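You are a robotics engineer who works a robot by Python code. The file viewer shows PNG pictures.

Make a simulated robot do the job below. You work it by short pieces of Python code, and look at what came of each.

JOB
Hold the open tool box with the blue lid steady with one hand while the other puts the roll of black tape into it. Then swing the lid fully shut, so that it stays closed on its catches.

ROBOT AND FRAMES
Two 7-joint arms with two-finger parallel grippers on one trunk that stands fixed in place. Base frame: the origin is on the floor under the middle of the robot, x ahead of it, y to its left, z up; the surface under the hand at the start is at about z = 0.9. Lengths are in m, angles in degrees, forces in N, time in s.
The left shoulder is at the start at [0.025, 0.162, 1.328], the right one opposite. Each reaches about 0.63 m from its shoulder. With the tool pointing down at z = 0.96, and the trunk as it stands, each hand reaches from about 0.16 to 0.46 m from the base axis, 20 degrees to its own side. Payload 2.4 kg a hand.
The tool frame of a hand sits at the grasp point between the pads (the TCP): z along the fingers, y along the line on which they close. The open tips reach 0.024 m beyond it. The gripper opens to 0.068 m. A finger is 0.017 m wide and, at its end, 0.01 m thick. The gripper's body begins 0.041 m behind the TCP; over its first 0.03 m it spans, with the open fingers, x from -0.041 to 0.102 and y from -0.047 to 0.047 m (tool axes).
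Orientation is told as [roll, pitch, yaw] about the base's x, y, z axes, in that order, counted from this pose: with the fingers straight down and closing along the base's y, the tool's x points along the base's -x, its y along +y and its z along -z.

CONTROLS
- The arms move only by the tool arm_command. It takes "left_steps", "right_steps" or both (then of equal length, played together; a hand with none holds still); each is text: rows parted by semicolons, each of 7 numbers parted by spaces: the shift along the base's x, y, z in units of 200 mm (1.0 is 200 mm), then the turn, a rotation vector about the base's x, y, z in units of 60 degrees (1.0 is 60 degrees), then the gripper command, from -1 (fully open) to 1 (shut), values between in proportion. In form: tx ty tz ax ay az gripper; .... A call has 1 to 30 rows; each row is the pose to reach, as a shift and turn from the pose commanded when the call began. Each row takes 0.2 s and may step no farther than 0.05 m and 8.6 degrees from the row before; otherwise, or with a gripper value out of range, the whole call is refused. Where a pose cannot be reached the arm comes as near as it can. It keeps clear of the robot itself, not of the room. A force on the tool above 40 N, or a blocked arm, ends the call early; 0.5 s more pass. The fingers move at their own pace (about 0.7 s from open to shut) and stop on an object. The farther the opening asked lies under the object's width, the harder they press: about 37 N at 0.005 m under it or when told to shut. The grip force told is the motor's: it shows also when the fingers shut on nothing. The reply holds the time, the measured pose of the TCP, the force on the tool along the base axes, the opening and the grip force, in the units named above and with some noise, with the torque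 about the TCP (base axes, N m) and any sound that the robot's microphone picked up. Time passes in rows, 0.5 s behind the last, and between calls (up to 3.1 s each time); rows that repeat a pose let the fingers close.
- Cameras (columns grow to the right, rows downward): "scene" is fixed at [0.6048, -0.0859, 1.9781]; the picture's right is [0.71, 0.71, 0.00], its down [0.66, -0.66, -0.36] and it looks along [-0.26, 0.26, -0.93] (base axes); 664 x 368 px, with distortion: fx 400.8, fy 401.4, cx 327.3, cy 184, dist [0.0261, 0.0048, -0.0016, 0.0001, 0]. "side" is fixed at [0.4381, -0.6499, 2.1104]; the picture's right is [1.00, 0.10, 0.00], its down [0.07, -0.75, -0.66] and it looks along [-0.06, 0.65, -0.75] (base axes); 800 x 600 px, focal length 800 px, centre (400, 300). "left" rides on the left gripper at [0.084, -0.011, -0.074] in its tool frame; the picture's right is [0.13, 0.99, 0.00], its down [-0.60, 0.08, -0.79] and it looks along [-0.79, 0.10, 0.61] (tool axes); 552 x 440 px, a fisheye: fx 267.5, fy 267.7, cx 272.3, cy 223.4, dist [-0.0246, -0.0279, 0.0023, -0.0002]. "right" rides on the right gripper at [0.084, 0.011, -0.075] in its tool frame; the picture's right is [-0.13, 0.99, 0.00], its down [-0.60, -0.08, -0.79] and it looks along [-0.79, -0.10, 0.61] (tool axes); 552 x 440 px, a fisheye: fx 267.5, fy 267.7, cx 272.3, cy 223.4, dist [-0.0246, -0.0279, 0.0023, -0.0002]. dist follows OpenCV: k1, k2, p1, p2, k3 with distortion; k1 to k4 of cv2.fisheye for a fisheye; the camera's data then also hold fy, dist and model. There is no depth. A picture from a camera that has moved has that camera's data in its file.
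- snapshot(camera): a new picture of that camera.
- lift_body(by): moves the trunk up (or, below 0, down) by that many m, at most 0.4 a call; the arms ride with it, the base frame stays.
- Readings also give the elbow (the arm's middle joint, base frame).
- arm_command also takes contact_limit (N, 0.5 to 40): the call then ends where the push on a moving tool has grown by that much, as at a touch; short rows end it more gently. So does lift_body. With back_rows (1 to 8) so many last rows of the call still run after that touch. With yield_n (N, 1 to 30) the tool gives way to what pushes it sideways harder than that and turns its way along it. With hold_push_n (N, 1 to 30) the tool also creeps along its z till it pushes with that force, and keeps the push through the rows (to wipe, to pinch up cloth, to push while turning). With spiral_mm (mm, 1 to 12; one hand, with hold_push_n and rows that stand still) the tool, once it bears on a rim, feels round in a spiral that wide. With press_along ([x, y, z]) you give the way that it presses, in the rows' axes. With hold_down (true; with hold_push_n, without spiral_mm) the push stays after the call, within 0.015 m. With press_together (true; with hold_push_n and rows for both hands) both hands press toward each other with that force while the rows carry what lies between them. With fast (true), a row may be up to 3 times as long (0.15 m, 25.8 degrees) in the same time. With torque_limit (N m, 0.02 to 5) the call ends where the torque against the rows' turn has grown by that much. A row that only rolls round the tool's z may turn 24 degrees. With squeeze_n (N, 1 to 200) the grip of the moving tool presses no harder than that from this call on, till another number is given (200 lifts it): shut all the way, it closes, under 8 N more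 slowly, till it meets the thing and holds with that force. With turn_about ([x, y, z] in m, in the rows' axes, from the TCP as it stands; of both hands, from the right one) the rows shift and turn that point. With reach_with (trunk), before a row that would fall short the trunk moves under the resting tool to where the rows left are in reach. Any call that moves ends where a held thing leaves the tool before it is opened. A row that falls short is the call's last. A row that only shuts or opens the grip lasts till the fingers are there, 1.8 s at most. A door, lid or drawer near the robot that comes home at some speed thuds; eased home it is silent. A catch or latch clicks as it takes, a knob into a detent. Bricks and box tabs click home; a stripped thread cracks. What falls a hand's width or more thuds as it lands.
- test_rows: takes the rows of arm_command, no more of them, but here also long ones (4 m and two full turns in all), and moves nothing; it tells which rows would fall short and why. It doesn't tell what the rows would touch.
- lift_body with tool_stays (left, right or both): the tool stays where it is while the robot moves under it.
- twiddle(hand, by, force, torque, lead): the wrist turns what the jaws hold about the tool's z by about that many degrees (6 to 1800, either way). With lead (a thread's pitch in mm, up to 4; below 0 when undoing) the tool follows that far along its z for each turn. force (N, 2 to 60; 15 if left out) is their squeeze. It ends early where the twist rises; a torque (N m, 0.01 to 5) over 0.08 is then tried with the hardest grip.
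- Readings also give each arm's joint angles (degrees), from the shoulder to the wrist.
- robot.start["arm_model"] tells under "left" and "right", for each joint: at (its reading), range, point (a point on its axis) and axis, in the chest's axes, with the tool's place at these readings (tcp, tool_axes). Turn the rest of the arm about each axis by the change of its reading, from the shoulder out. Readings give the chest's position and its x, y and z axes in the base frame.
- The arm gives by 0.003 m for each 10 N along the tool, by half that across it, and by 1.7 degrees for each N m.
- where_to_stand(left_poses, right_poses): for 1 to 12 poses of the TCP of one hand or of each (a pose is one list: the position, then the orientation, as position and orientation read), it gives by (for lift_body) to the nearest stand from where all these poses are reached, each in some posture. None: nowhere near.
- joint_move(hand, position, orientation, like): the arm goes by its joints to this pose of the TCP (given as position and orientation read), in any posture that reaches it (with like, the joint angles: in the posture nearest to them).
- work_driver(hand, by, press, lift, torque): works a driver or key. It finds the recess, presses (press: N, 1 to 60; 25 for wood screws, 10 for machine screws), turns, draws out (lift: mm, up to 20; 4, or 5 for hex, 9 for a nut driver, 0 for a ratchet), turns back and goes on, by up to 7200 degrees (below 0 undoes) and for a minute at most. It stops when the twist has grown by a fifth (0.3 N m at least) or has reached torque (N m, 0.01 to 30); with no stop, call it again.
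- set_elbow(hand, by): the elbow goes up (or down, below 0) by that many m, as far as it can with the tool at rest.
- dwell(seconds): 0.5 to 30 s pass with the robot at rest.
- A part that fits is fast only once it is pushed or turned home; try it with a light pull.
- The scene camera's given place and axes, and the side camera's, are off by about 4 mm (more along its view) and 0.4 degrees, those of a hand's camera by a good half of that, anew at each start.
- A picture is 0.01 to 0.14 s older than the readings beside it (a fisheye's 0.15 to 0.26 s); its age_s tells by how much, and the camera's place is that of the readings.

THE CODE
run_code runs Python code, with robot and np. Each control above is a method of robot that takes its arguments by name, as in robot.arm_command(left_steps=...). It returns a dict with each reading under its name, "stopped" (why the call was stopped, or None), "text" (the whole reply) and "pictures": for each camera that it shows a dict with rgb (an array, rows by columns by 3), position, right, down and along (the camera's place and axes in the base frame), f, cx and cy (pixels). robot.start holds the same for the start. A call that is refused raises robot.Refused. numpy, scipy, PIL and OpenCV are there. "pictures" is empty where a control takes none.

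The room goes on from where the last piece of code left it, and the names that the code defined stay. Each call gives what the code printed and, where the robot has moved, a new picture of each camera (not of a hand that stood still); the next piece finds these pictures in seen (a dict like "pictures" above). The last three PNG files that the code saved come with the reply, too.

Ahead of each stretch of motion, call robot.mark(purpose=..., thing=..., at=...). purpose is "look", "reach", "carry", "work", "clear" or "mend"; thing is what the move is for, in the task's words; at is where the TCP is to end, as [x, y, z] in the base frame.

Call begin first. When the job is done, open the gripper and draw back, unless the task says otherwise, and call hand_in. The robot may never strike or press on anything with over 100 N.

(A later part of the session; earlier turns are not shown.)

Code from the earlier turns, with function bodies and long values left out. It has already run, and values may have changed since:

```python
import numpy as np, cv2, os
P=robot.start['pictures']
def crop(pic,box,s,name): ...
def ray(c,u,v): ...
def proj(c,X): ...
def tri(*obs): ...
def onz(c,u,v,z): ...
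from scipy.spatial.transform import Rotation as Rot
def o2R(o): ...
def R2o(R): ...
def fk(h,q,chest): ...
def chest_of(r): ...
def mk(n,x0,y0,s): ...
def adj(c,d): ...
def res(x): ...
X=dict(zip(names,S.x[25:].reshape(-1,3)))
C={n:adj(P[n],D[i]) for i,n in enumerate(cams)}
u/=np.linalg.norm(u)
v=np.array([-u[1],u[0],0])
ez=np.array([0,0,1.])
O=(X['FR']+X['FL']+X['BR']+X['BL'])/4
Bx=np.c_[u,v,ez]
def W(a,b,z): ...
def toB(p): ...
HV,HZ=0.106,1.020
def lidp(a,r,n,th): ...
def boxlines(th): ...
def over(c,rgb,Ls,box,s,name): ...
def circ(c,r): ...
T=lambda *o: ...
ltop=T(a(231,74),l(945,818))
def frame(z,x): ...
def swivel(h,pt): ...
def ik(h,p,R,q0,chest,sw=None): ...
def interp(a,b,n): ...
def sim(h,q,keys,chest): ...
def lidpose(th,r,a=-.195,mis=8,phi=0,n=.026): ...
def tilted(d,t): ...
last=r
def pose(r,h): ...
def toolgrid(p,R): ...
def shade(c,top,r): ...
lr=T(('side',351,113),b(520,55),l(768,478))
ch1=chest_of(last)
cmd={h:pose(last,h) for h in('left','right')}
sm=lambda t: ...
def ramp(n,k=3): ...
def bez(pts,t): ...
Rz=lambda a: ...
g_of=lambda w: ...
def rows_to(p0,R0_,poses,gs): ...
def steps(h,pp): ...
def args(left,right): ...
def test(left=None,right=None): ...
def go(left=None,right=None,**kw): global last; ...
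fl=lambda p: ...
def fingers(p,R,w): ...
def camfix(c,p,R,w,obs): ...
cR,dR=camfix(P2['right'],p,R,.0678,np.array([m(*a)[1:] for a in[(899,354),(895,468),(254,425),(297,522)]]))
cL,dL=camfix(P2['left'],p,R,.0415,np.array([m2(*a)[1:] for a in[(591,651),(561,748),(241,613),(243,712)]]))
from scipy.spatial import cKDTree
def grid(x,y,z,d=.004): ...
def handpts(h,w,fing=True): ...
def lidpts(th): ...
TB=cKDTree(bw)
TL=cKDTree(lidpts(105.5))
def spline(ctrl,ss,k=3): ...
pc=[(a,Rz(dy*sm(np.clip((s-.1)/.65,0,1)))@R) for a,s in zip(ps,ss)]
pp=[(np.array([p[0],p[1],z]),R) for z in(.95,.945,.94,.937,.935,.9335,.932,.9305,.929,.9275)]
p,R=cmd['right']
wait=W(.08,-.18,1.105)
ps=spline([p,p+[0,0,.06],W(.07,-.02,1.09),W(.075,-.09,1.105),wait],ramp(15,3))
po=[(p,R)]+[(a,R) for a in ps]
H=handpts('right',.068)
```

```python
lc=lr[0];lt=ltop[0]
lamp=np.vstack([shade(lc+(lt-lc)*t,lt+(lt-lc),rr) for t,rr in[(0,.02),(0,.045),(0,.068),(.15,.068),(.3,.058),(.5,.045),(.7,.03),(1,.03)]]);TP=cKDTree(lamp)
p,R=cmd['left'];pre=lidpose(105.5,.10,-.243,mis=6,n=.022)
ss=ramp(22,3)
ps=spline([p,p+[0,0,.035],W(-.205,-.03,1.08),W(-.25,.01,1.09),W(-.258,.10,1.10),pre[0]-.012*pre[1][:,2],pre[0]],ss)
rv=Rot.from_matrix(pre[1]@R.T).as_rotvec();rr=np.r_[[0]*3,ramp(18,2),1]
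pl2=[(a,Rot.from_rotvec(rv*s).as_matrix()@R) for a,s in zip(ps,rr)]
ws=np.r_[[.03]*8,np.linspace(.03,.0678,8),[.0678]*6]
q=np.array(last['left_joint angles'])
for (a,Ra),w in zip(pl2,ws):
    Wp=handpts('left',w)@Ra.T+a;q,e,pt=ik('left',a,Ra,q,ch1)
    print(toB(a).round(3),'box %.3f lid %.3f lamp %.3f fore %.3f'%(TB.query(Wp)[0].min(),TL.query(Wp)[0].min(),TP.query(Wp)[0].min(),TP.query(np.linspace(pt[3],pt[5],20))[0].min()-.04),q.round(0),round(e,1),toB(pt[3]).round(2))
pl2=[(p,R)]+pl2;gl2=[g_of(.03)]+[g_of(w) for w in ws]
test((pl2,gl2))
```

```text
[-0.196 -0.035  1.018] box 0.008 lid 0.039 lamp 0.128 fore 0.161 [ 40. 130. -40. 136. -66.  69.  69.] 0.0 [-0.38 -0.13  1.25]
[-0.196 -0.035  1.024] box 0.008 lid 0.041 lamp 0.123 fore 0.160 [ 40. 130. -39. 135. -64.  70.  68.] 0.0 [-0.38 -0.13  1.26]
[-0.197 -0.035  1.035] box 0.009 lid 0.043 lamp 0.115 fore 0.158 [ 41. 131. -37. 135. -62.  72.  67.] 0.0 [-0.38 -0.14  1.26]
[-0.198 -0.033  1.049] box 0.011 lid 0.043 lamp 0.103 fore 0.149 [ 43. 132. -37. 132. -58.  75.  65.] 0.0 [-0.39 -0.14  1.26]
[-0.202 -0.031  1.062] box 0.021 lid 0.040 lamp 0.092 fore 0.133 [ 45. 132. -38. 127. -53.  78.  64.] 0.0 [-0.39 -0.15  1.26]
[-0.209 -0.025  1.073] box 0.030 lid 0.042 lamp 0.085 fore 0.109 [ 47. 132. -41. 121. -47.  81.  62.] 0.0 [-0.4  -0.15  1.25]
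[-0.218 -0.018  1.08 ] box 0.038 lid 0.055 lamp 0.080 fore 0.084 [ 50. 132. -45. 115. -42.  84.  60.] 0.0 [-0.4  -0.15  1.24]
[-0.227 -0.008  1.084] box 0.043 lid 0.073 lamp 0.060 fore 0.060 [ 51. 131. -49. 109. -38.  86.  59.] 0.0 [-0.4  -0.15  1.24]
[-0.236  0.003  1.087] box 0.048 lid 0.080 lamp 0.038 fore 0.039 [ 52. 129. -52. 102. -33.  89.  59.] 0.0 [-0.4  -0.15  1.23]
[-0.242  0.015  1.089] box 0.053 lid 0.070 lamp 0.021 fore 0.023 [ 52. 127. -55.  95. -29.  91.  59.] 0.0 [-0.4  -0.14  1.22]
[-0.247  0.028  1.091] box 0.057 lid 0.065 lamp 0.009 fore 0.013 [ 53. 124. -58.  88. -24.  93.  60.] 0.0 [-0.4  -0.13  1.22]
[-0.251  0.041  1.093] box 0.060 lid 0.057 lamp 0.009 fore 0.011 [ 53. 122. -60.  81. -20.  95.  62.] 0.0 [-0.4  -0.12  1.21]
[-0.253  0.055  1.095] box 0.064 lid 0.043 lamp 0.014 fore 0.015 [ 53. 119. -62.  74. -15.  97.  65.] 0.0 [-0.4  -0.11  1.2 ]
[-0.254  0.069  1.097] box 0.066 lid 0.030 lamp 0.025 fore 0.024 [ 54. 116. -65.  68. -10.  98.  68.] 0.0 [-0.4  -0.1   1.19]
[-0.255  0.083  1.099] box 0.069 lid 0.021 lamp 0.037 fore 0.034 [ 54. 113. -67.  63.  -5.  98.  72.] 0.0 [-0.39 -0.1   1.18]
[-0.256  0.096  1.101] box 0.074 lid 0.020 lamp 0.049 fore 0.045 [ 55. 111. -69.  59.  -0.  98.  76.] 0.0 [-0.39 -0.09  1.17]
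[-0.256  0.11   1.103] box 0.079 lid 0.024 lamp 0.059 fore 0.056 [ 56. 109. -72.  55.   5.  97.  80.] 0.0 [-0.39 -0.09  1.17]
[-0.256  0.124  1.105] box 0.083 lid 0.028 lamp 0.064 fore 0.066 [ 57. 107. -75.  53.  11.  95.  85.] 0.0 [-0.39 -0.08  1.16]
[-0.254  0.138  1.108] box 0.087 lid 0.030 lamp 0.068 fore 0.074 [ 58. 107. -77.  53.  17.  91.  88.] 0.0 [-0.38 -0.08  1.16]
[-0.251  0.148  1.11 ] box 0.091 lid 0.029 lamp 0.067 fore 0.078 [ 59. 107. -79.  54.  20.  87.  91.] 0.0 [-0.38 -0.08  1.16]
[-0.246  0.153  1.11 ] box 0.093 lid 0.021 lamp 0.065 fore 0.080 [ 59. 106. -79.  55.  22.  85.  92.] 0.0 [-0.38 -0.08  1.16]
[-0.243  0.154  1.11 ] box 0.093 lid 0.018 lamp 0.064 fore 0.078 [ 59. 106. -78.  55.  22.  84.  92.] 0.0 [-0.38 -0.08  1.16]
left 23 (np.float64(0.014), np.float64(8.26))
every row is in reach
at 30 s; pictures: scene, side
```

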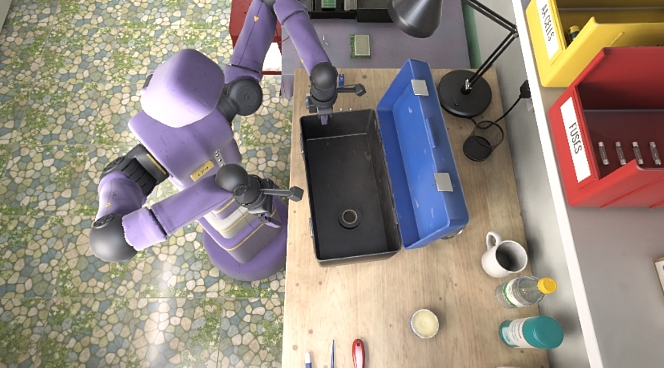

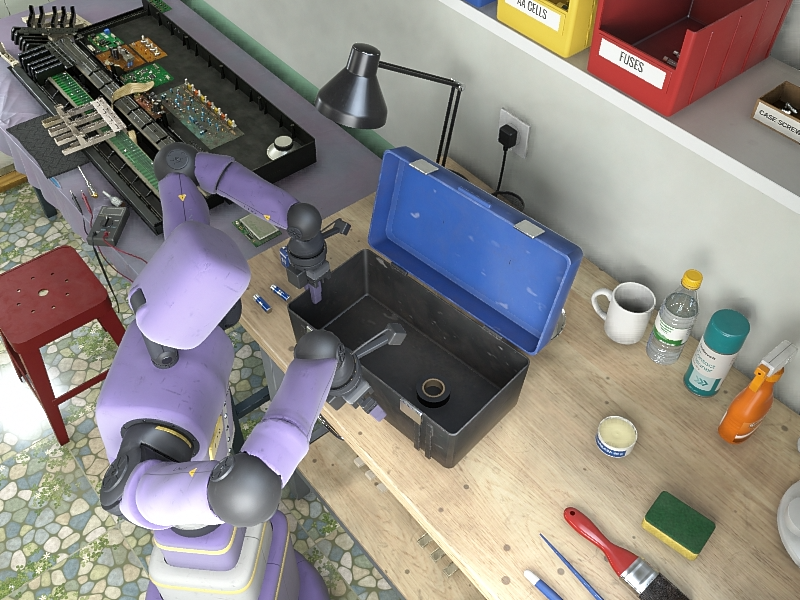

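```python
p,R=cmd['left'];N=24
ss=ramp(N,3)
ps=spline([p,p+[0,0,.035],W(-.205,-.035,1.075),W(-.25,-.03,1.075),W(-.256,.03,1.08),W(-.258,.11,1.10),pre[0]-.012*pre[1][:,2],pre[0]],ss)
Rt=Rot.from_rotvec(-v*np.pi/2).as_matrix()@R
rv=Rot.from_matrix(Rt.T@pre[1]).as_rotvec();print(Rt[:,2]@Bx,np.degrees(rv))
a1=np.r_[[0]*3,ramp(16,2),[1]*5];a2=np.r_[[0]*4,np.cumsum(w_:=np.r_[1.5,3,np.linspace(4.5,5.2,11),6.5,7.5,8,8,8,6,3])/w_.sum()]
pl2=[(a,Rot.from_rotvec(-v*np.pi/2*s).as_matrix()@R@Rot.from_rotvec(rv*t).as_matrix()) for a,s,t in zip(ps,a1,a2)]
ws=np.r_[[.03]*8,np.linspace(.034,.0678,8),[.0678]*8]
q=np.array(last['left_joint angles'])
for (a,Ra),w in zip(pl2,ws):
    Wp=handpts('left',w)@Ra.T+a;q,e,pt=ik('left',a,Ra,q,ch1)
    print(toB(a).round(3),'box %.3f lid %.3f lamp %.3f fore %.3f zmin %.3f'%(TB.query(Wp)[0].min(),TL.query(Wp)[0].min(),TP.query(Wp)[0].min(),TP.query(np.linspace(pt[3],pt[5],20))[0].min()-.04,Wp[:,2].min()),q.round(0),round(e,1))
pl2=[(p,R)]+pl2;gl2=[g_of(.03)]+[g_of(w) for w in ws]
test((pl2,gl2))
```

```text
[ 1.00000000e+00 -2.08377014e-17  2.22044605e-16] [  -4.20002904    5.52331858 -105.39119679]
[-0.196 -0.035  1.017] box 0.008 lid 0.039 lamp 0.128 fore 0.161 zmin 0.993 [ 40. 130. -40. 136. -66.  69.  69.] 0.0
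[-0.196 -0.035  1.024] box 0.008 lid 0.040 lamp 0.123 fore 0.160 zmin 1.000 [ 40. 130. -39. 136. -64.  70.  68.] 0.0
[-0.196 -0.035  1.034] box 0.009 lid 0.043 lamp 0.116 fore 0.158 zmin 1.010 [ 41. 131. -37. 135. -62.  72.  67.] 0.0
[-0.198 -0.035  1.047] box 0.010 lid 0.047 lamp 0.105 fore 0.153 zmin 1.022 [ 44. 132. -38. 134. -59.  73.  64.] 0.0
[-0.203 -0.035  1.06 ] box 0.019 lid 0.050 lamp 0.094 fore 0.146 zmin 1.033 [ 50. 135. -40. 132. -56.  74.  61.] 0.0
[-0.212 -0.034  1.07 ] box 0.029 lid 0.056 lamp 0.087 fore 0.136 zmin 1.040 [ 57. 138. -46. 131. -52.  73.  57.] 0.0
[-0.224 -0.032  1.074] box 0.036 lid 0.071 lamp 0.080 fore 0.128 zmin 1.041 [ 64. 141. -53. 129. -48.  72.  54.] 0.0
[-0.237 -0.027  1.075] box 0.041 lid 0.089 lamp 0.079 fore 0.121 zmin 1.041 [ 69. 143. -59. 125. -45.  72.  51.] 0.0
[-0.246 -0.017  1.076] box 0.047 lid 0.106 lamp 0.086 fore 0.113 zmin 1.039 [ 73. 143. -65. 121. -42.  72.  49.] 0.0
[-0.251 -0.005  1.077] box 0.052 lid 0.103 lamp 0.098 fore 0.105 zmin 1.038 [ 76. 142. -69. 116. -38.  71.  48.] 0.0
[-0.253  0.008  1.079] box 0.053 lid 0.089 lamp 0.104 fore 0.100 zmin 1.037 [ 78. 140. -72. 111. -34.  71.  48.] 0.0
[-0.255  0.021  1.081] box 0.053 lid 0.075 lamp 0.100 fore 0.096 zmin 1.037 [ 81. 137. -76. 106. -30.  71.  48.] 0.0
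[-0.255  0.035  1.083] box 0.052 lid 0.062 lamp 0.098 fore 0.095 zmin 1.031 [ 84. 135. -79. 101. -25.  72.  49.] 0.0
[-0.256  0.048  1.085] box 0.051 lid 0.049 lamp 0.094 fore 0.096 zmin 1.017 [ 86. 132. -83.  96. -20.  73.  50.] 0.0
[-0.257  0.061  1.088] box 0.048 lid 0.039 lamp 0.088 fore 0.099 zmin 1.005 [ 89. 129. -86.  91. -15.  74.  51.] 0.0
[-0.257  0.074  1.091] box 0.048 lid 0.033 lamp 0.086 fore 0.104 zmin 0.994 [ 91. 126. -90.  85.  -9.  75.  53.] 0.0
[-0.257  0.087  1.094] box 0.051 lid 0.033 lamp 0.088 fore 0.109 zmin 0.985 [ 94. 123. -94.  80.  -4.  77.  55.] 0.0
[-0.257  0.1    1.098] box 0.057 lid 0.035 lamp 0.086 fore 0.111 zmin 0.980 [ 95. 120. -96.  75.   1.  78.  59.] 0.0
[-0.257  0.113  1.101] box 0.064 lid 0.035 lamp 0.079 fore 0.108 zmin 0.980 [ 95. 116. -97.  70.   4.  80.  65.] 0.0
[-0.256  0.126  1.104] box 0.072 lid 0.035 lamp 0.074 fore 0.099 zmin 0.984 [ 92. 113. -95.  65.   5.  81.  74.] 0.0
[-0.254  0.139  1.107] box 0.081 lid 0.033 lamp 0.068 fore 0.091 zmin 0.991 [ 90. 109. -94.  59.   6.  83.  82.] 0.0
[-0.251  0.148  1.109] box 0.088 lid 0.027 lamp 0.066 fore 0.084 zmin 0.994 [ 88. 107. -92.  56.   6.  83.  91.] 0.0
[-0.246  0.153  1.11 ] box 0.092 lid 0.021 lamp 0.065 fore 0.080 zmin 0.996 [ 87. 106. -90.  55.   6.  83.  97.] 0.0
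[-0.243  0.154  1.11 ] box 0.093 lid 0.018 lamp 0.064 fore 0.078 zmin 0.997 [ 87. 105. -90.  55.   6.  82. 100.] 0.0
left 25 (np.float64(0.0134), np.float64(8.45))
every row is in reach
at 30 s; pictures: scene, side
```

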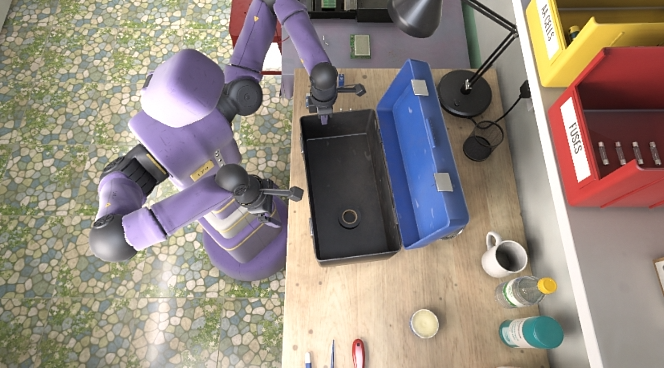

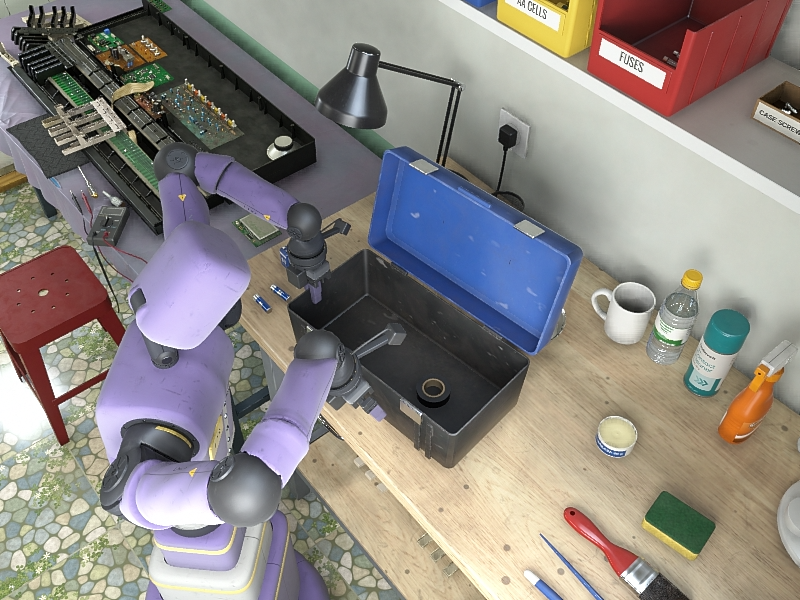

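```python
robot.mark(purpose='reach',thing='blue lid of the tool box',at=fl(pre[0]))
r=go((pl2,gl2))
```

```text
left aim [0.2652 0.4973 1.1105] [-84.  -74.5  52.2] box [-0.2441  0.1503  1.1111]
time_s: 36.8
left_position: [0.2621, 0.4951, 1.1111]
left_orientation: [-82.9, -74.5, 52.5]
left_force: [0.0, -0.2, -0.7]
left_ft_torque: [0.04, 0.03, -0.02]
left_opening: 0.068
left_grasp_force: 0.0
left_joint angles: [94.3, 109.6, -91.4, 62.3, -0.2, 78.0, 103.8]
left_elbow: [-0.0132, 0.3959, 1.1246]
right_position: [0.3147, 0.034, 1.1029]
right_orientation: [0.0, 21.9, -134.8]
right_force: [0.5, 0.4, 0.5]
right_ft_torque: [-0.01, 0.01, 0.02]
right_opening: 0.0681
right_grasp_force: 0.0
right_joint angles: [137.4, 22.2, -102.3, 112.2, -66.8, 64.2, 42.0]
right_elbow: [0.2181, -0.2292, 1.2771]
left joints allow a turn about the tool's z of: [300.0, -80.0]
trunk travel left (down, up): [-0.34, 0.509]
chest position: [0.0264, 0.002, 1.1284]
chest axes: [[0.9955, -0.0003, -0.0947], [0.0, 1.0, -0.0027], [0.0947, 0.0027, 0.9955]]
at 37 s; pictures: scene, left, side
```

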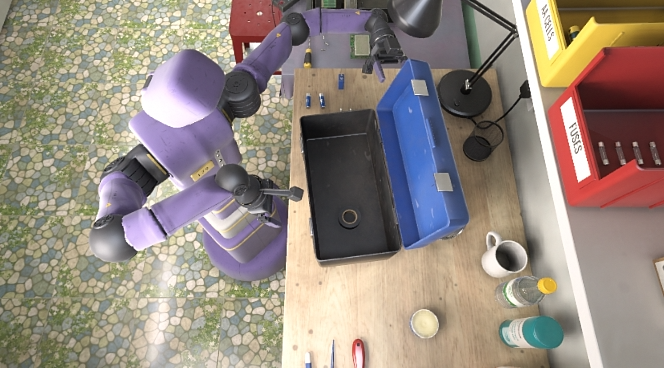

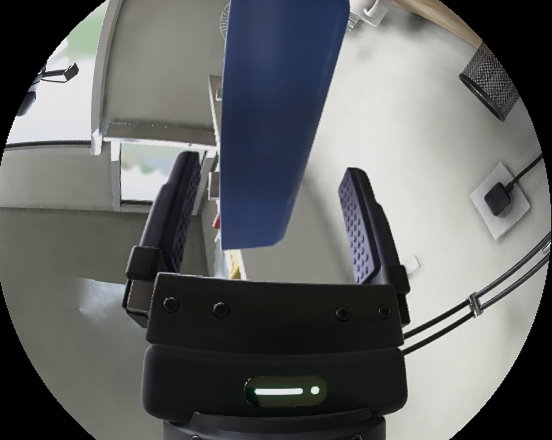

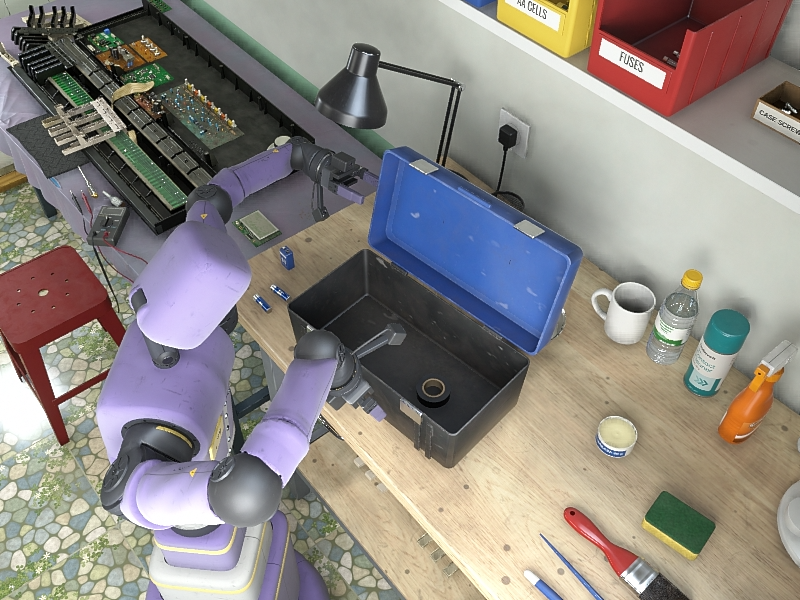

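```python
P3=dict(seen);r3=last
def handcam(h,pic,r):
    p,R=pose(r,h);d=dL if h=='left' else dR
    return adj(pic,np.r_[R@d[:3],R@d[3:]])
cL=handcam('left',P3['left'],last);p,R=pose(last,'left')
def tolid(p,th):
    b_=toB(p);t=np.radians(th);dv,dz=b_[1]-HV,b_[2]-HZ
    return np.array([b_[0],-dv*np.cos(t)+dz*np.sin(t),dv*np.sin(t)+dz*np.cos(t)])
def onu(c,x,y,a):
    o,d=ray(c,x,y);return o+d*(a-toB(o)[0])/(d@u)
im=P3['left']['rgb'].astype(int);mask=(im[...,2]-im[...,0]>25)
for y in(10,40,80,120,160,200,230):
    xs=np.where(mask[y,218:360])[0]+218;xs=xs[:np.r_[np.where(np.diff(xs)>2)[0],len(xs)-1][0]+1]
    print(y,xs[0],xs[-1],tolid(onu(cL,xs[0]-.5,y,-.199),105.5).round(4),tolid(onu(cL,xs[-1]+.5,y,-.194),105.5).round(4))
print('tcp',tolid(p,105.5),'cam',tolid(cL['position'],105.5))
over(cL,(255*(P3['left']['rgb']/255.)**.7).astype(np.uint8),fingers(p,R,.068)+boxlines(105.5)[2:],(150,0,420,280),3.6,'a.png')
def track(n,img0,img1,Xw,h=9):
    x,y=proj(C[n],Xw)[0];g0=cv2.cvtColor(img0,cv2.COLOR_RGB2GRAY);g1=cv2.cvtColor(img1,cv2.COLOR_RGB2GRAY)
    q,st,_=cv2.calcOpticalFlowPyrLK(g0,g1,np.float32([[[x,y]]]),None,winSize=(2*h+1,2*h+1),maxLevel=1)
    return ((onz(C[n],*q[0,0],Xw[2])-Xw)@Bx).round(4)
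for k in('cLb','cRb','s1','s3','kRa','FR'):
    print(k,[track(n,P[n]['rgb'],P3[n]['rgb'],X[k],6) for n in('scene','side')])
```

```text
10 229 348 [-0.199   0.029  -0.0009] [-0.194   0.0208  0.0516]
40 226 341 [-0.199   0.0439 -0.001 ] [-0.194   0.0381  0.052 ]
80 223 330 [-0.199   0.0642 -0.0011] [-0.194   0.0614  0.0518]
120 225 313 [-0.199   0.0867  0.0006] [-0.194   0.087   0.0485]
160 221 303 [-0.199   0.1132 -0.0011] [-0.194   0.1161  0.049 ]
200 220 293 [-0.199   0.1469 -0.002 ] [-0.194   0.153   0.0499]
230 220 284 [-0.199   0.1805 -0.0027] [-0.194   0.1895  0.0496]
tcp [-0.24408906  0.09962334  0.01833599] cam [-0.3167822   0.01639221  0.00050603]
cLb [array([0.0022, 0.0002, 0.    ]), array([0.0019, 0.0001, 0.    ])]
cRb [array([0.0012, 0.0006, 0.    ]), array([0.0016, 0.0006, 0.    ])]
s1 [array([ 0.0015, -0.0002,  0.    ]), array([ 0.0017, -0.0004,  0.    ])]
s3 [array([0.0019, 0.0006, 0.    ]), array([0.0016, 0.0005, 0.    ])]
kRa [array([0.0013, 0.0002, 0.    ]), array([0.0027, 0.0004, 0.    ])]
FR [array([0.0025, 0.0007, 0.    ]), array([0.0027, 0.0006, 0.    ])]
at 37 s; pictures: a.png
```

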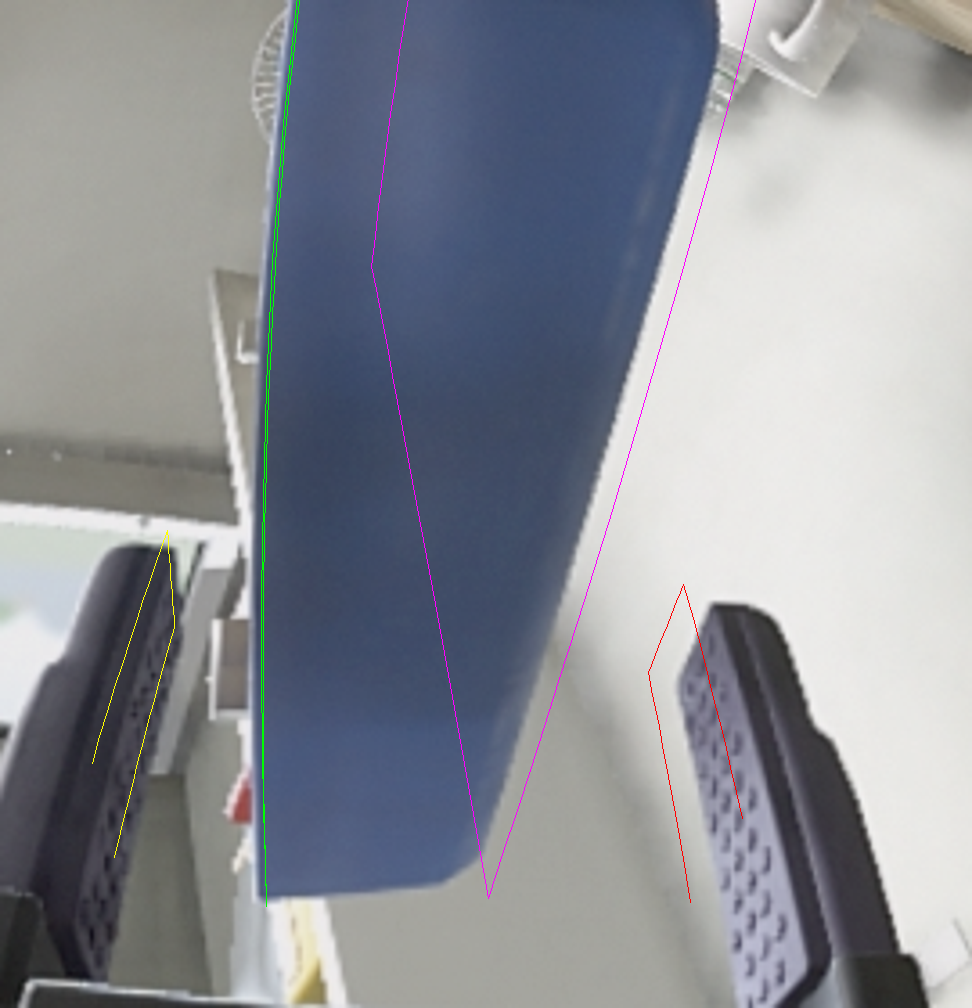

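```python
def swingpose(th,a=-.19):
    s=sm(np.clip((88-th)/(88-25),0,1))
    return lidpose(th,.10+.078*s,a,mis=6*(1-sm(np.clip((105.5-th)/50,0,1))),phi=-10*s,n=.027)
ins=interp(cmd['left'],swingpose(105.5),1)[0]
pin=[(cmd['left'][0]+(ins[0]-cmd['left'][0])*s,ins[1]) for s in ramp(6,2)]
ths=np.r_[np.linspace(105.5,6.2,21)[1:]]
al=pin+[swingpose(t) for t in ths]+[swingpose(6.2,-.22),swingpose(6.2,-.25)]
q=np.array(last['left_joint angles'])
for (a,Ra),t in zip(al,[105.5]*6+list(ths)+[6.2]*2):
    Wp=handpts('left',.059)@Ra.T+a;Wb=handpts('left',.059,False)@Ra.T+a;q,e,pt=ik('left',a,Ra,q,ch1)
    print(round(t),toB(a).round(3),'box %.3f body %.3f lamp %.3f'%(TB.query(Wp)[0].min(),toB(Wb)[:,0].max(),TP.query(Wp)[0].min()),q.round(0),round(e,1),toB(pt[3]).round(2))
test((al,-1))
Hr=toB(handpts('right',.068)@cmd['right'][1].T+cmd['right'][0]);print('right hand from hinge',np.hypot(Hr[:,1]-HV,Hr[:,2]-HZ).min())
```

```text
106 [-0.239  0.154  1.11 ] box 0.089 body -0.271 lamp 0.064 [ 95. 105. -93.  57.   1.  81. 102.] 0.0 [-0.39 -0.08  1.13]
106 [-0.23   0.155  1.11 ] box 0.080 body -0.262 lamp 0.064 [ 95. 105. -93.  59.   1.  79. 102.] 0.0 [-0.39 -0.08  1.13]
106 [-0.217  0.156  1.11 ] box 0.067 body -0.249 lamp 0.063 [ 95. 105. -93.  61.   1.  76. 102.] 0.0 [-0.39 -0.08  1.13]
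106 [-0.203  0.158  1.109] box 0.053 body -0.235 lamp 0.063 [ 95. 104. -93.  64.   1.  73. 102.] 0.0 [-0.39 -0.08  1.13]
106 [-0.194  0.158  1.109] box 0.045 body -0.227 lamp 0.063 [ 95. 104. -93.  65.   1.  71. 102.] 0.0 [-0.39 -0.08  1.13]
106 [-0.19   0.159  1.109] box 0.040 body -0.222 lamp 0.063 [ 95. 103. -93.  66.   1.  70. 102.] 0.0 [-0.38 -0.08  1.13]
101 [-0.19   0.151  1.113] box 0.040 body -0.222 lamp 0.060 [ 96. 106. -93.  70.   1.  68.  98.] 0.0 [-0.39 -0.08  1.13]
96 [-0.19   0.143  1.117] box 0.041 body -0.222 lamp 0.058 [ 97. 108. -93.  73.   0.  67.  94.] 0.0 [-0.4  -0.09  1.12]
91 [-0.19   0.134  1.12 ] box 0.041 body -0.223 lamp 0.056 [ 98. 110. -93.  76.  -1.  67.  90.] 0.0 [-0.4  -0.1   1.12]
86 [-0.19   0.125  1.122] box 0.042 body -0.223 lamp 0.056 [ 99. 111. -93.  79.  -1.  66.  86.] 0.0 [-0.41 -0.1   1.12]
81 [-0.19   0.116  1.126] box 0.041 body -0.224 lamp 0.055 [101. 113. -93.  81.  -2.  66.  82.] 0.0 [-0.41 -0.11  1.12]
76 [-0.19   0.106  1.131] box 0.041 body -0.224 lamp 0.056 [102. 115. -93.  84.  -3.  66.  78.] 0.0 [-0.41 -0.11  1.12]
71 [-0.19   0.094  1.137] box 0.039 body -0.225 lamp 0.056 [103. 117. -92.  88.  -4.  66.  75.] 0.0 [-0.42 -0.12  1.11]
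66 [-0.19   0.08   1.143] box 0.038 body -0.226 lamp 0.055 [105. 119. -92.  91.  -4.  66.  72.] 0.0 [-0.42 -0.13  1.11]
61 [-0.19   0.066  1.148] box 0.036 body -0.226 lamp 0.059 [106. 121. -92.  95.  -5.  66.  68.] 0.0 [-0.43 -0.14  1.11]
56 [-0.19   0.05   1.151] box 0.036 body -0.227 lamp 0.069 [108. 124. -91. 100.  -6.  65.  65.] 0.0 [-0.43 -0.15  1.1 ]
51 [-0.19   0.033  1.153] box 0.036 body -0.227 lamp 0.082 [110. 127. -91. 104.  -6.  65.  62.] 0.0 [-0.44 -0.16  1.1 ]
46 [-0.19   0.016  1.152] box 0.036 body -0.227 lamp 0.094 [112. 130. -92. 108.  -7.  65.  58.] 0.0 [-0.44 -0.17  1.09]
41 [-1.900e-01 -1.000e-03  1.149e+00] box 0.035 body -0.227 lamp 0.106 [114. 133. -93. 112.  -8.  65.  54.] 0.0 [-0.44 -0.18  1.08]
36 [-0.19  -0.017  1.143] box 0.034 body -0.226 lamp 0.121 [116. 137. -94. 116. -10.  66.  50.] 0.0 [-0.44 -0.19  1.07]
31 [-0.19  -0.031  1.134] box 0.032 body -0.226 lamp 0.136 [117. 140. -95. 119. -12.  67.  46.] 0.0 [-0.44 -0.2   1.06]
26 [-0.19  -0.042  1.122] box 0.029 body -0.226 lamp 0.150 [119. 142. -97. 121. -14.  68.  41.] 0.0 [-0.44 -0.21  1.05]
21 [-0.19  -0.05   1.109] box 0.027 body -0.226 lamp 0.164 [ 121.  145. -100.  123.  -17.   69.   36.] 0.0 [-0.44 -0.22  1.05]
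16 [-0.19  -0.057  1.095] box 0.025 body -0.226 lamp 0.170 [ 121.  147. -102.  124.  -19.   70.   29.] 0.0 [-0.44 -0.23  1.04]
11 [-0.19  -0.063  1.081] box 0.017 body -0.226 lamp 0.174 [ 112.  147. -105.  125.  -14.   68.   15.] 0.0 [-0.45 -0.24  1.07]
6 [-0.19  -0.068  1.066] box 0.003 body -0.226 lamp 0.179 [ 108.  147. -108.  125.  -13.   68.    3.] 0.0 [-0.45 -0.24  1.08]
6 [-0.22  -0.068  1.066] box 0.003 body -0.256 lamp 0.179 [  96.  147. -106.  120.   -4.   74.   -8.] 0.0 [-0.45 -0.24  1.12]
6 [-0.25  -0.068  1.066] box 0.022 body -0.286 lamp 0.180 [  88.  147. -106.  114.    1.   82.  -15.] 0.0 [-0.45 -0.24  1.14]
left 28 (np.float64(0.03), np.float64(5.14))
every row is in reach
right hand from hinge 0.2692823026114986
at 37 s; pictures: scene, side
```

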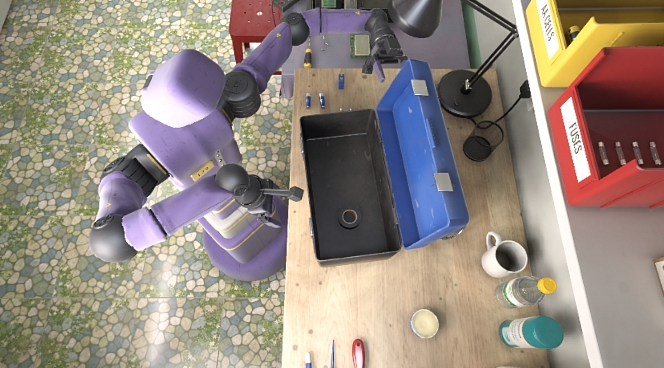

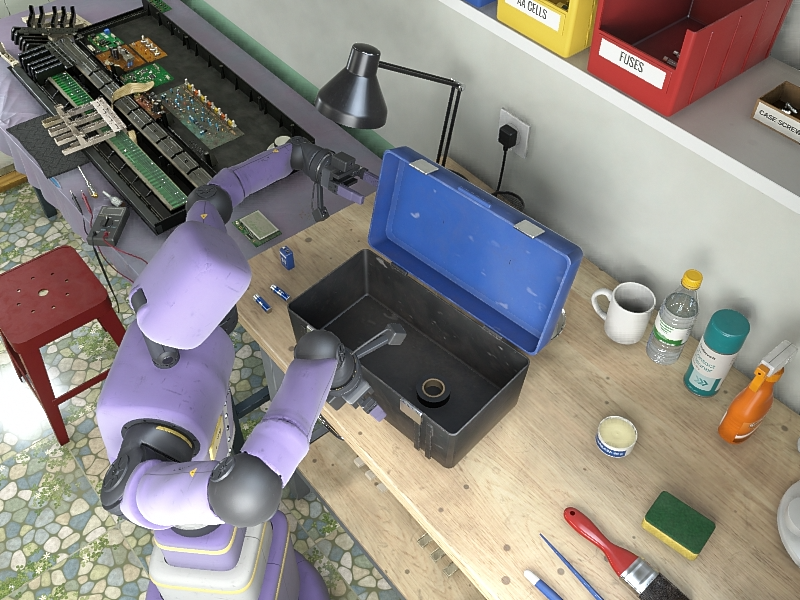

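```python
robot.mark(purpose='reach',thing='blue lid of the tool box',at=fl(ins[0]))
gc=g_of(.060)
r=go((pin,[-1]*4+[gc]*2))
if r['stopped'] is None and np.linalg.norm(r['left_force'])<3:
    pp=[swingpose(105.5-22*s) for s in ramp(7,2)]
    robot.mark(purpose='work',thing='blue lid of the tool box',at=fl(swingpose(6.2)[0]))
    r=go((pp,gc))
```

```text
left aim [0.31   0.4686 1.1091] [-84.  -74.5  52.2] box [-0.1885  0.1555  1.1078]
time_s: 38.2
left_position: [0.3092, 0.4652, 1.1078]
left_orientation: [-83.1, -74.2, 52.4]
left_force: [0.3, 0.0, 0.4]
left_ft_torque: [-0.04, 0.01, 0.04]
left_opening: 0.062
left_grasp_force: 0.1
left_joint angles: [93.4, 107.0, -91.3, 71.6, 0.7, 66.2, 103.2]
left_elbow: [-0.0028, 0.4008, 1.1254]
right_position: [0.3149, 0.0341, 1.1028]
right_orientation: [0.0, 21.9, -134.8]
right_force: [-0.4, -0.6, -0.2]
right_ft_torque: [0.02, 0.02, 0.0]
right_opening: 0.0681
right_grasp_force: 0.0
right_joint angles: [137.4, 22.2, -102.3, 112.3, -66.8, 64.2, 42.0]
right_elbow: [0.2181, -0.2292, 1.2771]
left joints allow a turn about the tool's z of: [300.0, -80.0]
trunk travel left (down, up): [-0.34, 0.509]
chest position: [0.0268, 0.0019, 1.1284]
chest axes: [[0.9955, -0.0002, -0.095], [0.0, 1.0, -0.0027], [0.095, 0.0027, 0.9955]]
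left aim [0.2871 0.4391 1.1235] [  94.8  -83.5 -129.1] box [-0.1905  0.1184  1.1242]
time_s: 40.0
left_position: [0.2849, 0.4371, 1.1242]
left_orientation: [95.4, -83.7, -128.1]
left_force: [0.1, 1.1, -0.5]
left_ft_torque: [0.0, 0.01, 0.02]
left_opening: 0.0596
left_grasp_force: 1.0
left_joint angles: [100.5, 115.2, -92.1, 84.7, -3.0, 63.4, 85.9]
left_elbow: [-0.0343, 0.3904, 1.1133]
right_position: [0.3147, 0.0341, 1.1029]
right_orientation: [0.0, 21.9, -134.8]
right_force: [-0.4, 0.8, 0.4]
right_ft_torque: [0.01, 0.0, 0.0]
right_opening: 0.0681
right_grasp_force: 0.0
right_joint angles: [137.6, 22.3, -102.2, 112.2, -66.6, 64.3, 41.9]
right_elbow: [0.2198, -0.2305, 1.2756]
left joints allow a turn about the tool's z of: [290.0, -120.0]
trunk travel left (down, up): [-0.34, 0.509]
chest position: [0.0275, 0.0035, 1.126]
chest axes: [[0.9954, -0.0003, -0.0953], [0.0, 1.0, -0.0031], [0.0953, 0.0031, 0.9954]]
at 40 s; pictures: scene, left, side
```

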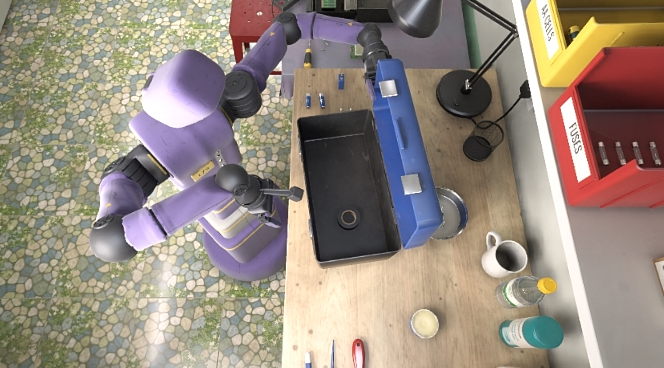

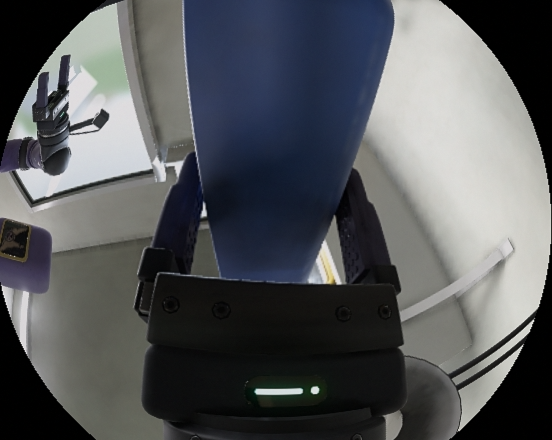

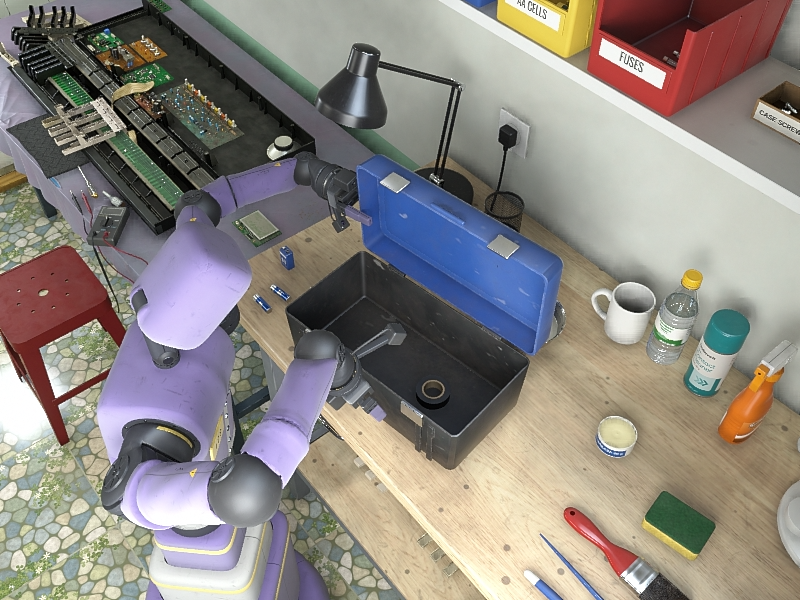

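```python
P4=dict(seen)
for nm,Xw in[('kL',W(-.112,-.11,1.015)),('kR',W(.112,-.11,1.015)),('FR',X['FR']),('FL',X['FL']),('BR',X['BR'])]:
    print(nm,[track(n,P[n]['rgb'],P4[n]['rgb'],Xw,7) for n in('scene','side')])
Ls=boxlines(86)[1:]
over(C['side'],P4['side']['rgb'],Ls,(270,130,600,480),3,'a.png')
over(C['scene'],P4['scene']['rgb'],Ls,(280,40,480,280),4.5,'b.png')
```

```text
kL [array([ 0.0543, -0.006 ,  0.    ]), array([-0.0055, -0.0059,  0.    ])]
kR [array([ 0.0008, -0.002 ,  0.    ]), array([ 0.0016, -0.0016,  0.    ])]
FR [array([0.0064, 0.0005, 0.    ]), array([0.006 , 0.0003, 0.    ])]
FL [array([ 0.0055, -0.0096,  0.    ]), array([ 0.0051, -0.0084,  0.    ])]
BR [array([0.0013, 0.0002, 0.    ]), array([0.0021, 0.0003, 0.    ])]
at 40 s; pictures: a.png, b.png
```

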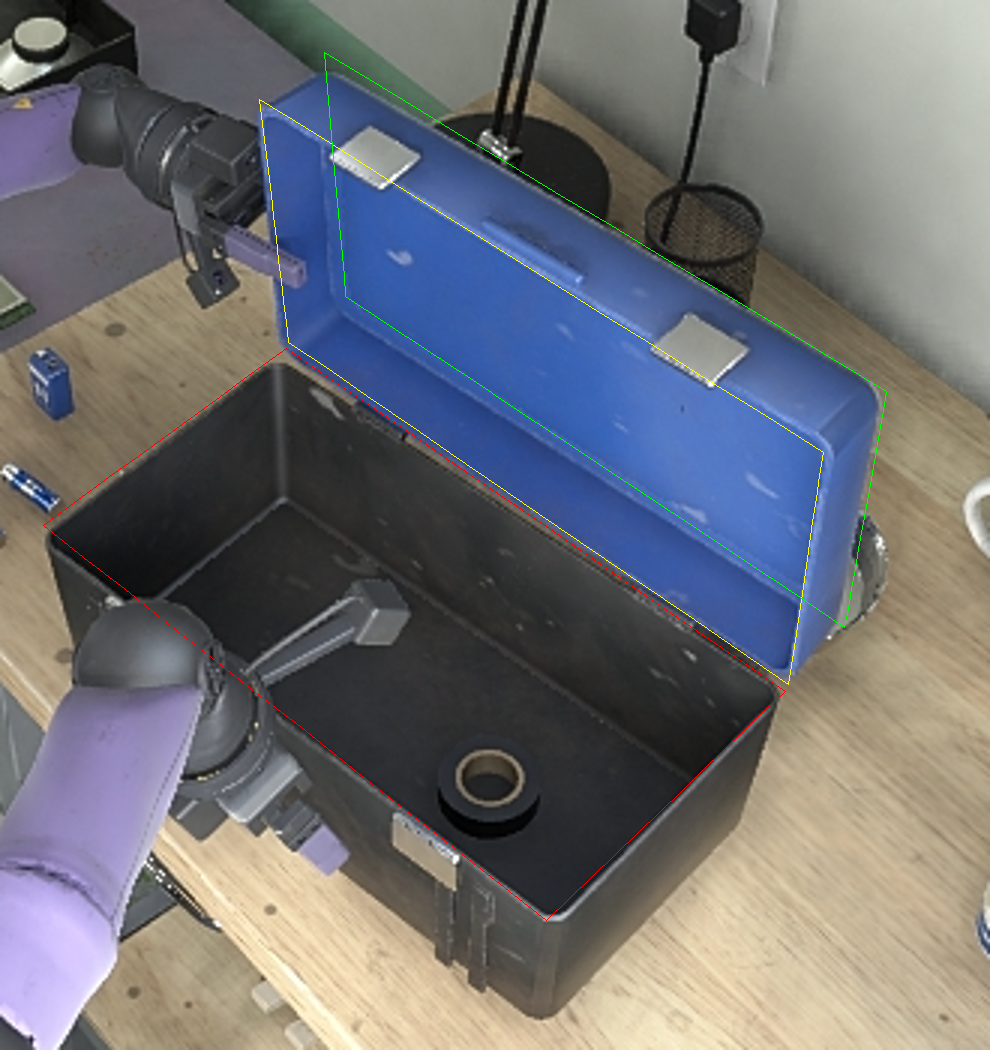

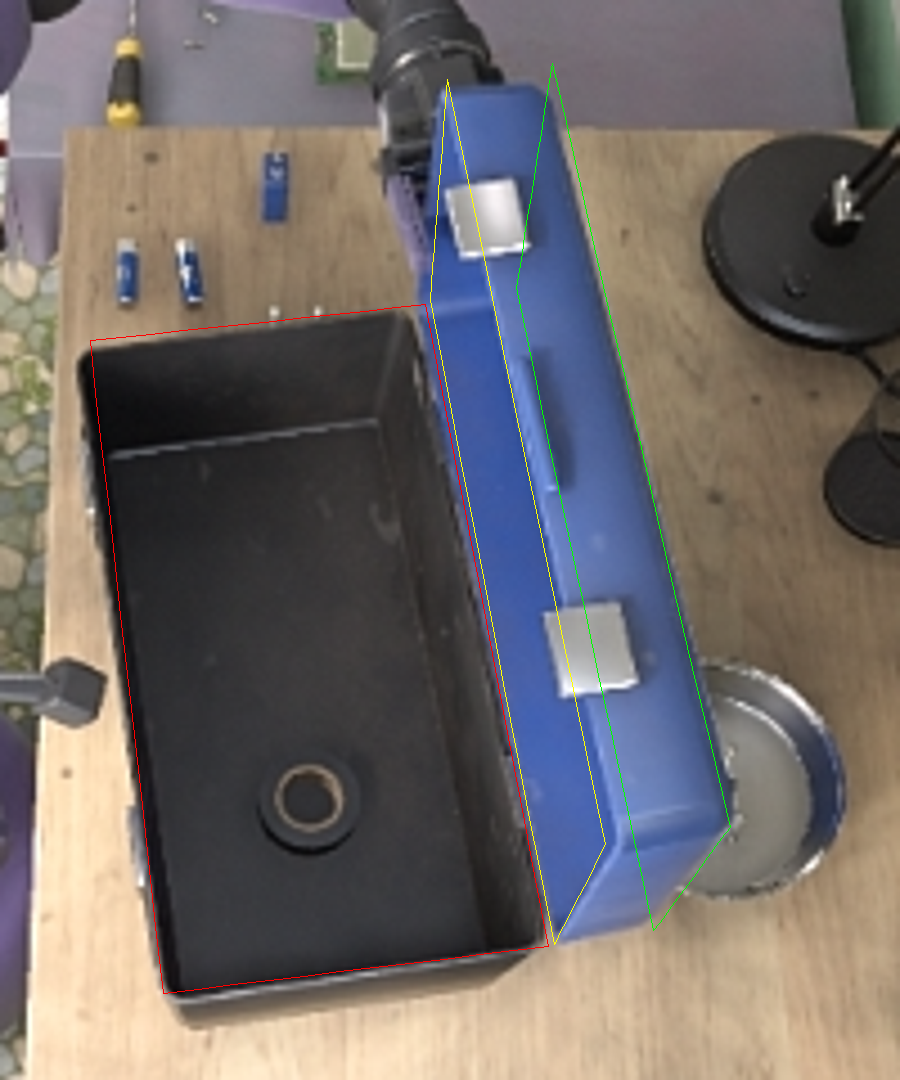

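```python
O_0,u_0,v_0=O.copy(),u.copy(),v.copy()
O=O_0+.0038*u_0-.0043*v_0;u=Rz(1.3)@u_0;v=Rz(1.3)@v_0;Bx=np.c_[u,v,ez]
p,R=cmd['left']
th0=min(np.arange(80,95,.1),key=lambda t:abs(tolid(p,t)[2]-.027));print(th0,tolid(p,th0))
s0=swingpose(th0);dp=p-s0[0];drv=Rot.from_matrix(R@s0[1].T).as_rotvec()
pp=[]
for s in ramp(19,4):
    a,Ra=swingpose(th0+(6.6-th0)*s);k=1-sm(min(1,s*3))
    pp.append((a+dp*k,Rot.from_rotvec(drv*k).as_matrix()@Ra))
if test((pp,gc)):
    robot.mark(purpose='work',thing='blue lid of the tool box',at=fl(pp[-1][0]))
    r=go((pp,gc))
```

```text
88.39999999999952 [-0.19089883  0.10283173  0.02692359]
left 19 (np.float64(0.0189), np.float64(5.62))
every row is in reach
left aim [0.1702 0.2796 1.0673] [  91.2   -6.5 -136.6] box [-0.1895 -0.0712  1.0674]
time_s: 44.0
left_position: [0.1686, 0.2765, 1.0674]
left_orientation: [92.6, -6.7, -136.7]
left_force: [-2.6, -0.7, -1.6]
left_ft_torque: [0.0, 0.04, -0.02]
left_opening: 0.0596
left_grasp_force: 0.8
left_joint angles: [90.9, 146.2, -107.7, 130.1, 1.7, 63.8, -14.7]
left_elbow: [-0.1441, 0.3122, 1.1305]
right_position: [0.3144, 0.0338, 1.103]
right_orientation: [0.0, 21.9, -134.8]
right_force: [-0.3, 0.2, 0.5]
right_ft_torque: [0.04, -0.01, -0.02]
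right_opening: 0.0681
right_grasp_force: 0.0
right_joint angles: [137.2, 21.9, -102.4, 111.9, -66.8, 64.1, 41.8]
right_elbow: [0.2177, -0.2266, 1.277]
left joints allow a turn about the tool's z of: [160.0, -260.0]
trunk travel left (down, up): [-0.34, 0.509]
chest position: [0.0252, 0.0023, 1.1264]
chest axes: [[0.9956, 0.0, -0.0933], [-0.0001, 1.0, -0.0018], [0.0933, 0.0018, 0.9956]]
at 44 s; pictures: scene, left, side
```

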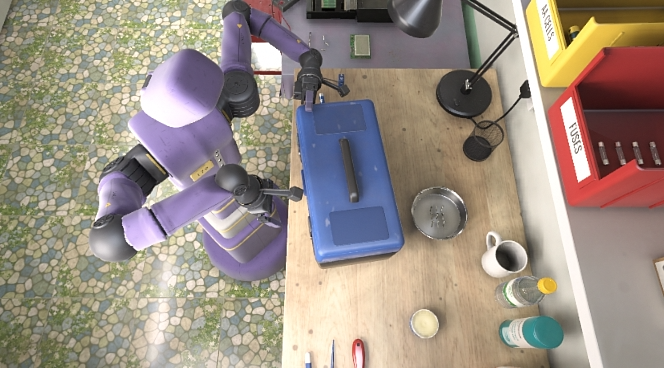

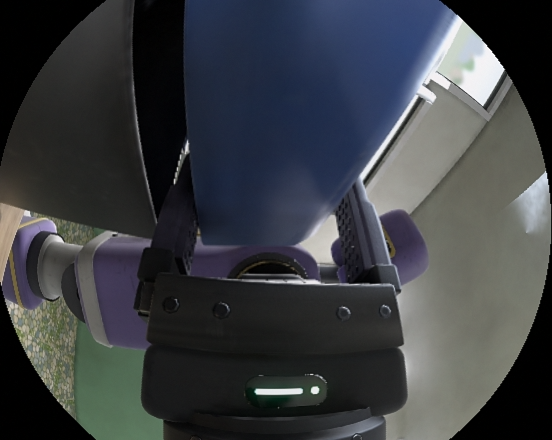

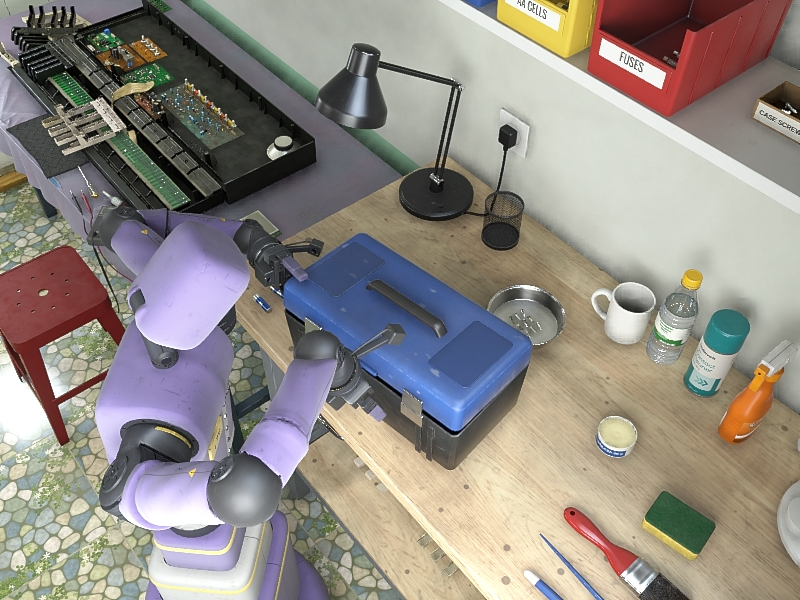

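```python
P5=dict(seen)
gam=lambda im,g=.55:(255*(im/255.)**g).astype(np.uint8)
p,R=pose(last,'left')
over(P5['left'],gam(P5['left']['rgb']),fingers(p,R,.0596)+boxlines(5.5)[1:],(90,0,450,300),3,'a.png')
over(C['side'],P5['side']['rgb'],boxlines(5.5)[1:],(240,200,560,480),3.2,'b.png')
over(C['scene'],P5['scene']['rgb'],boxlines(5.5)[1:],(280,40,480,280),4.5,'c.png')
for a_,b_ in[((374,284),(343,141)),((441,325),(354,196))]: print(toB(T(('side',*a_),('scene',*b_))[0]))
```

```text
[-0.07176656  0.0017269   1.0955    ]
[0.07646705 0.00328239 1.1042    ]
at 44 s; pictures: a.png, b.png, c.png
```

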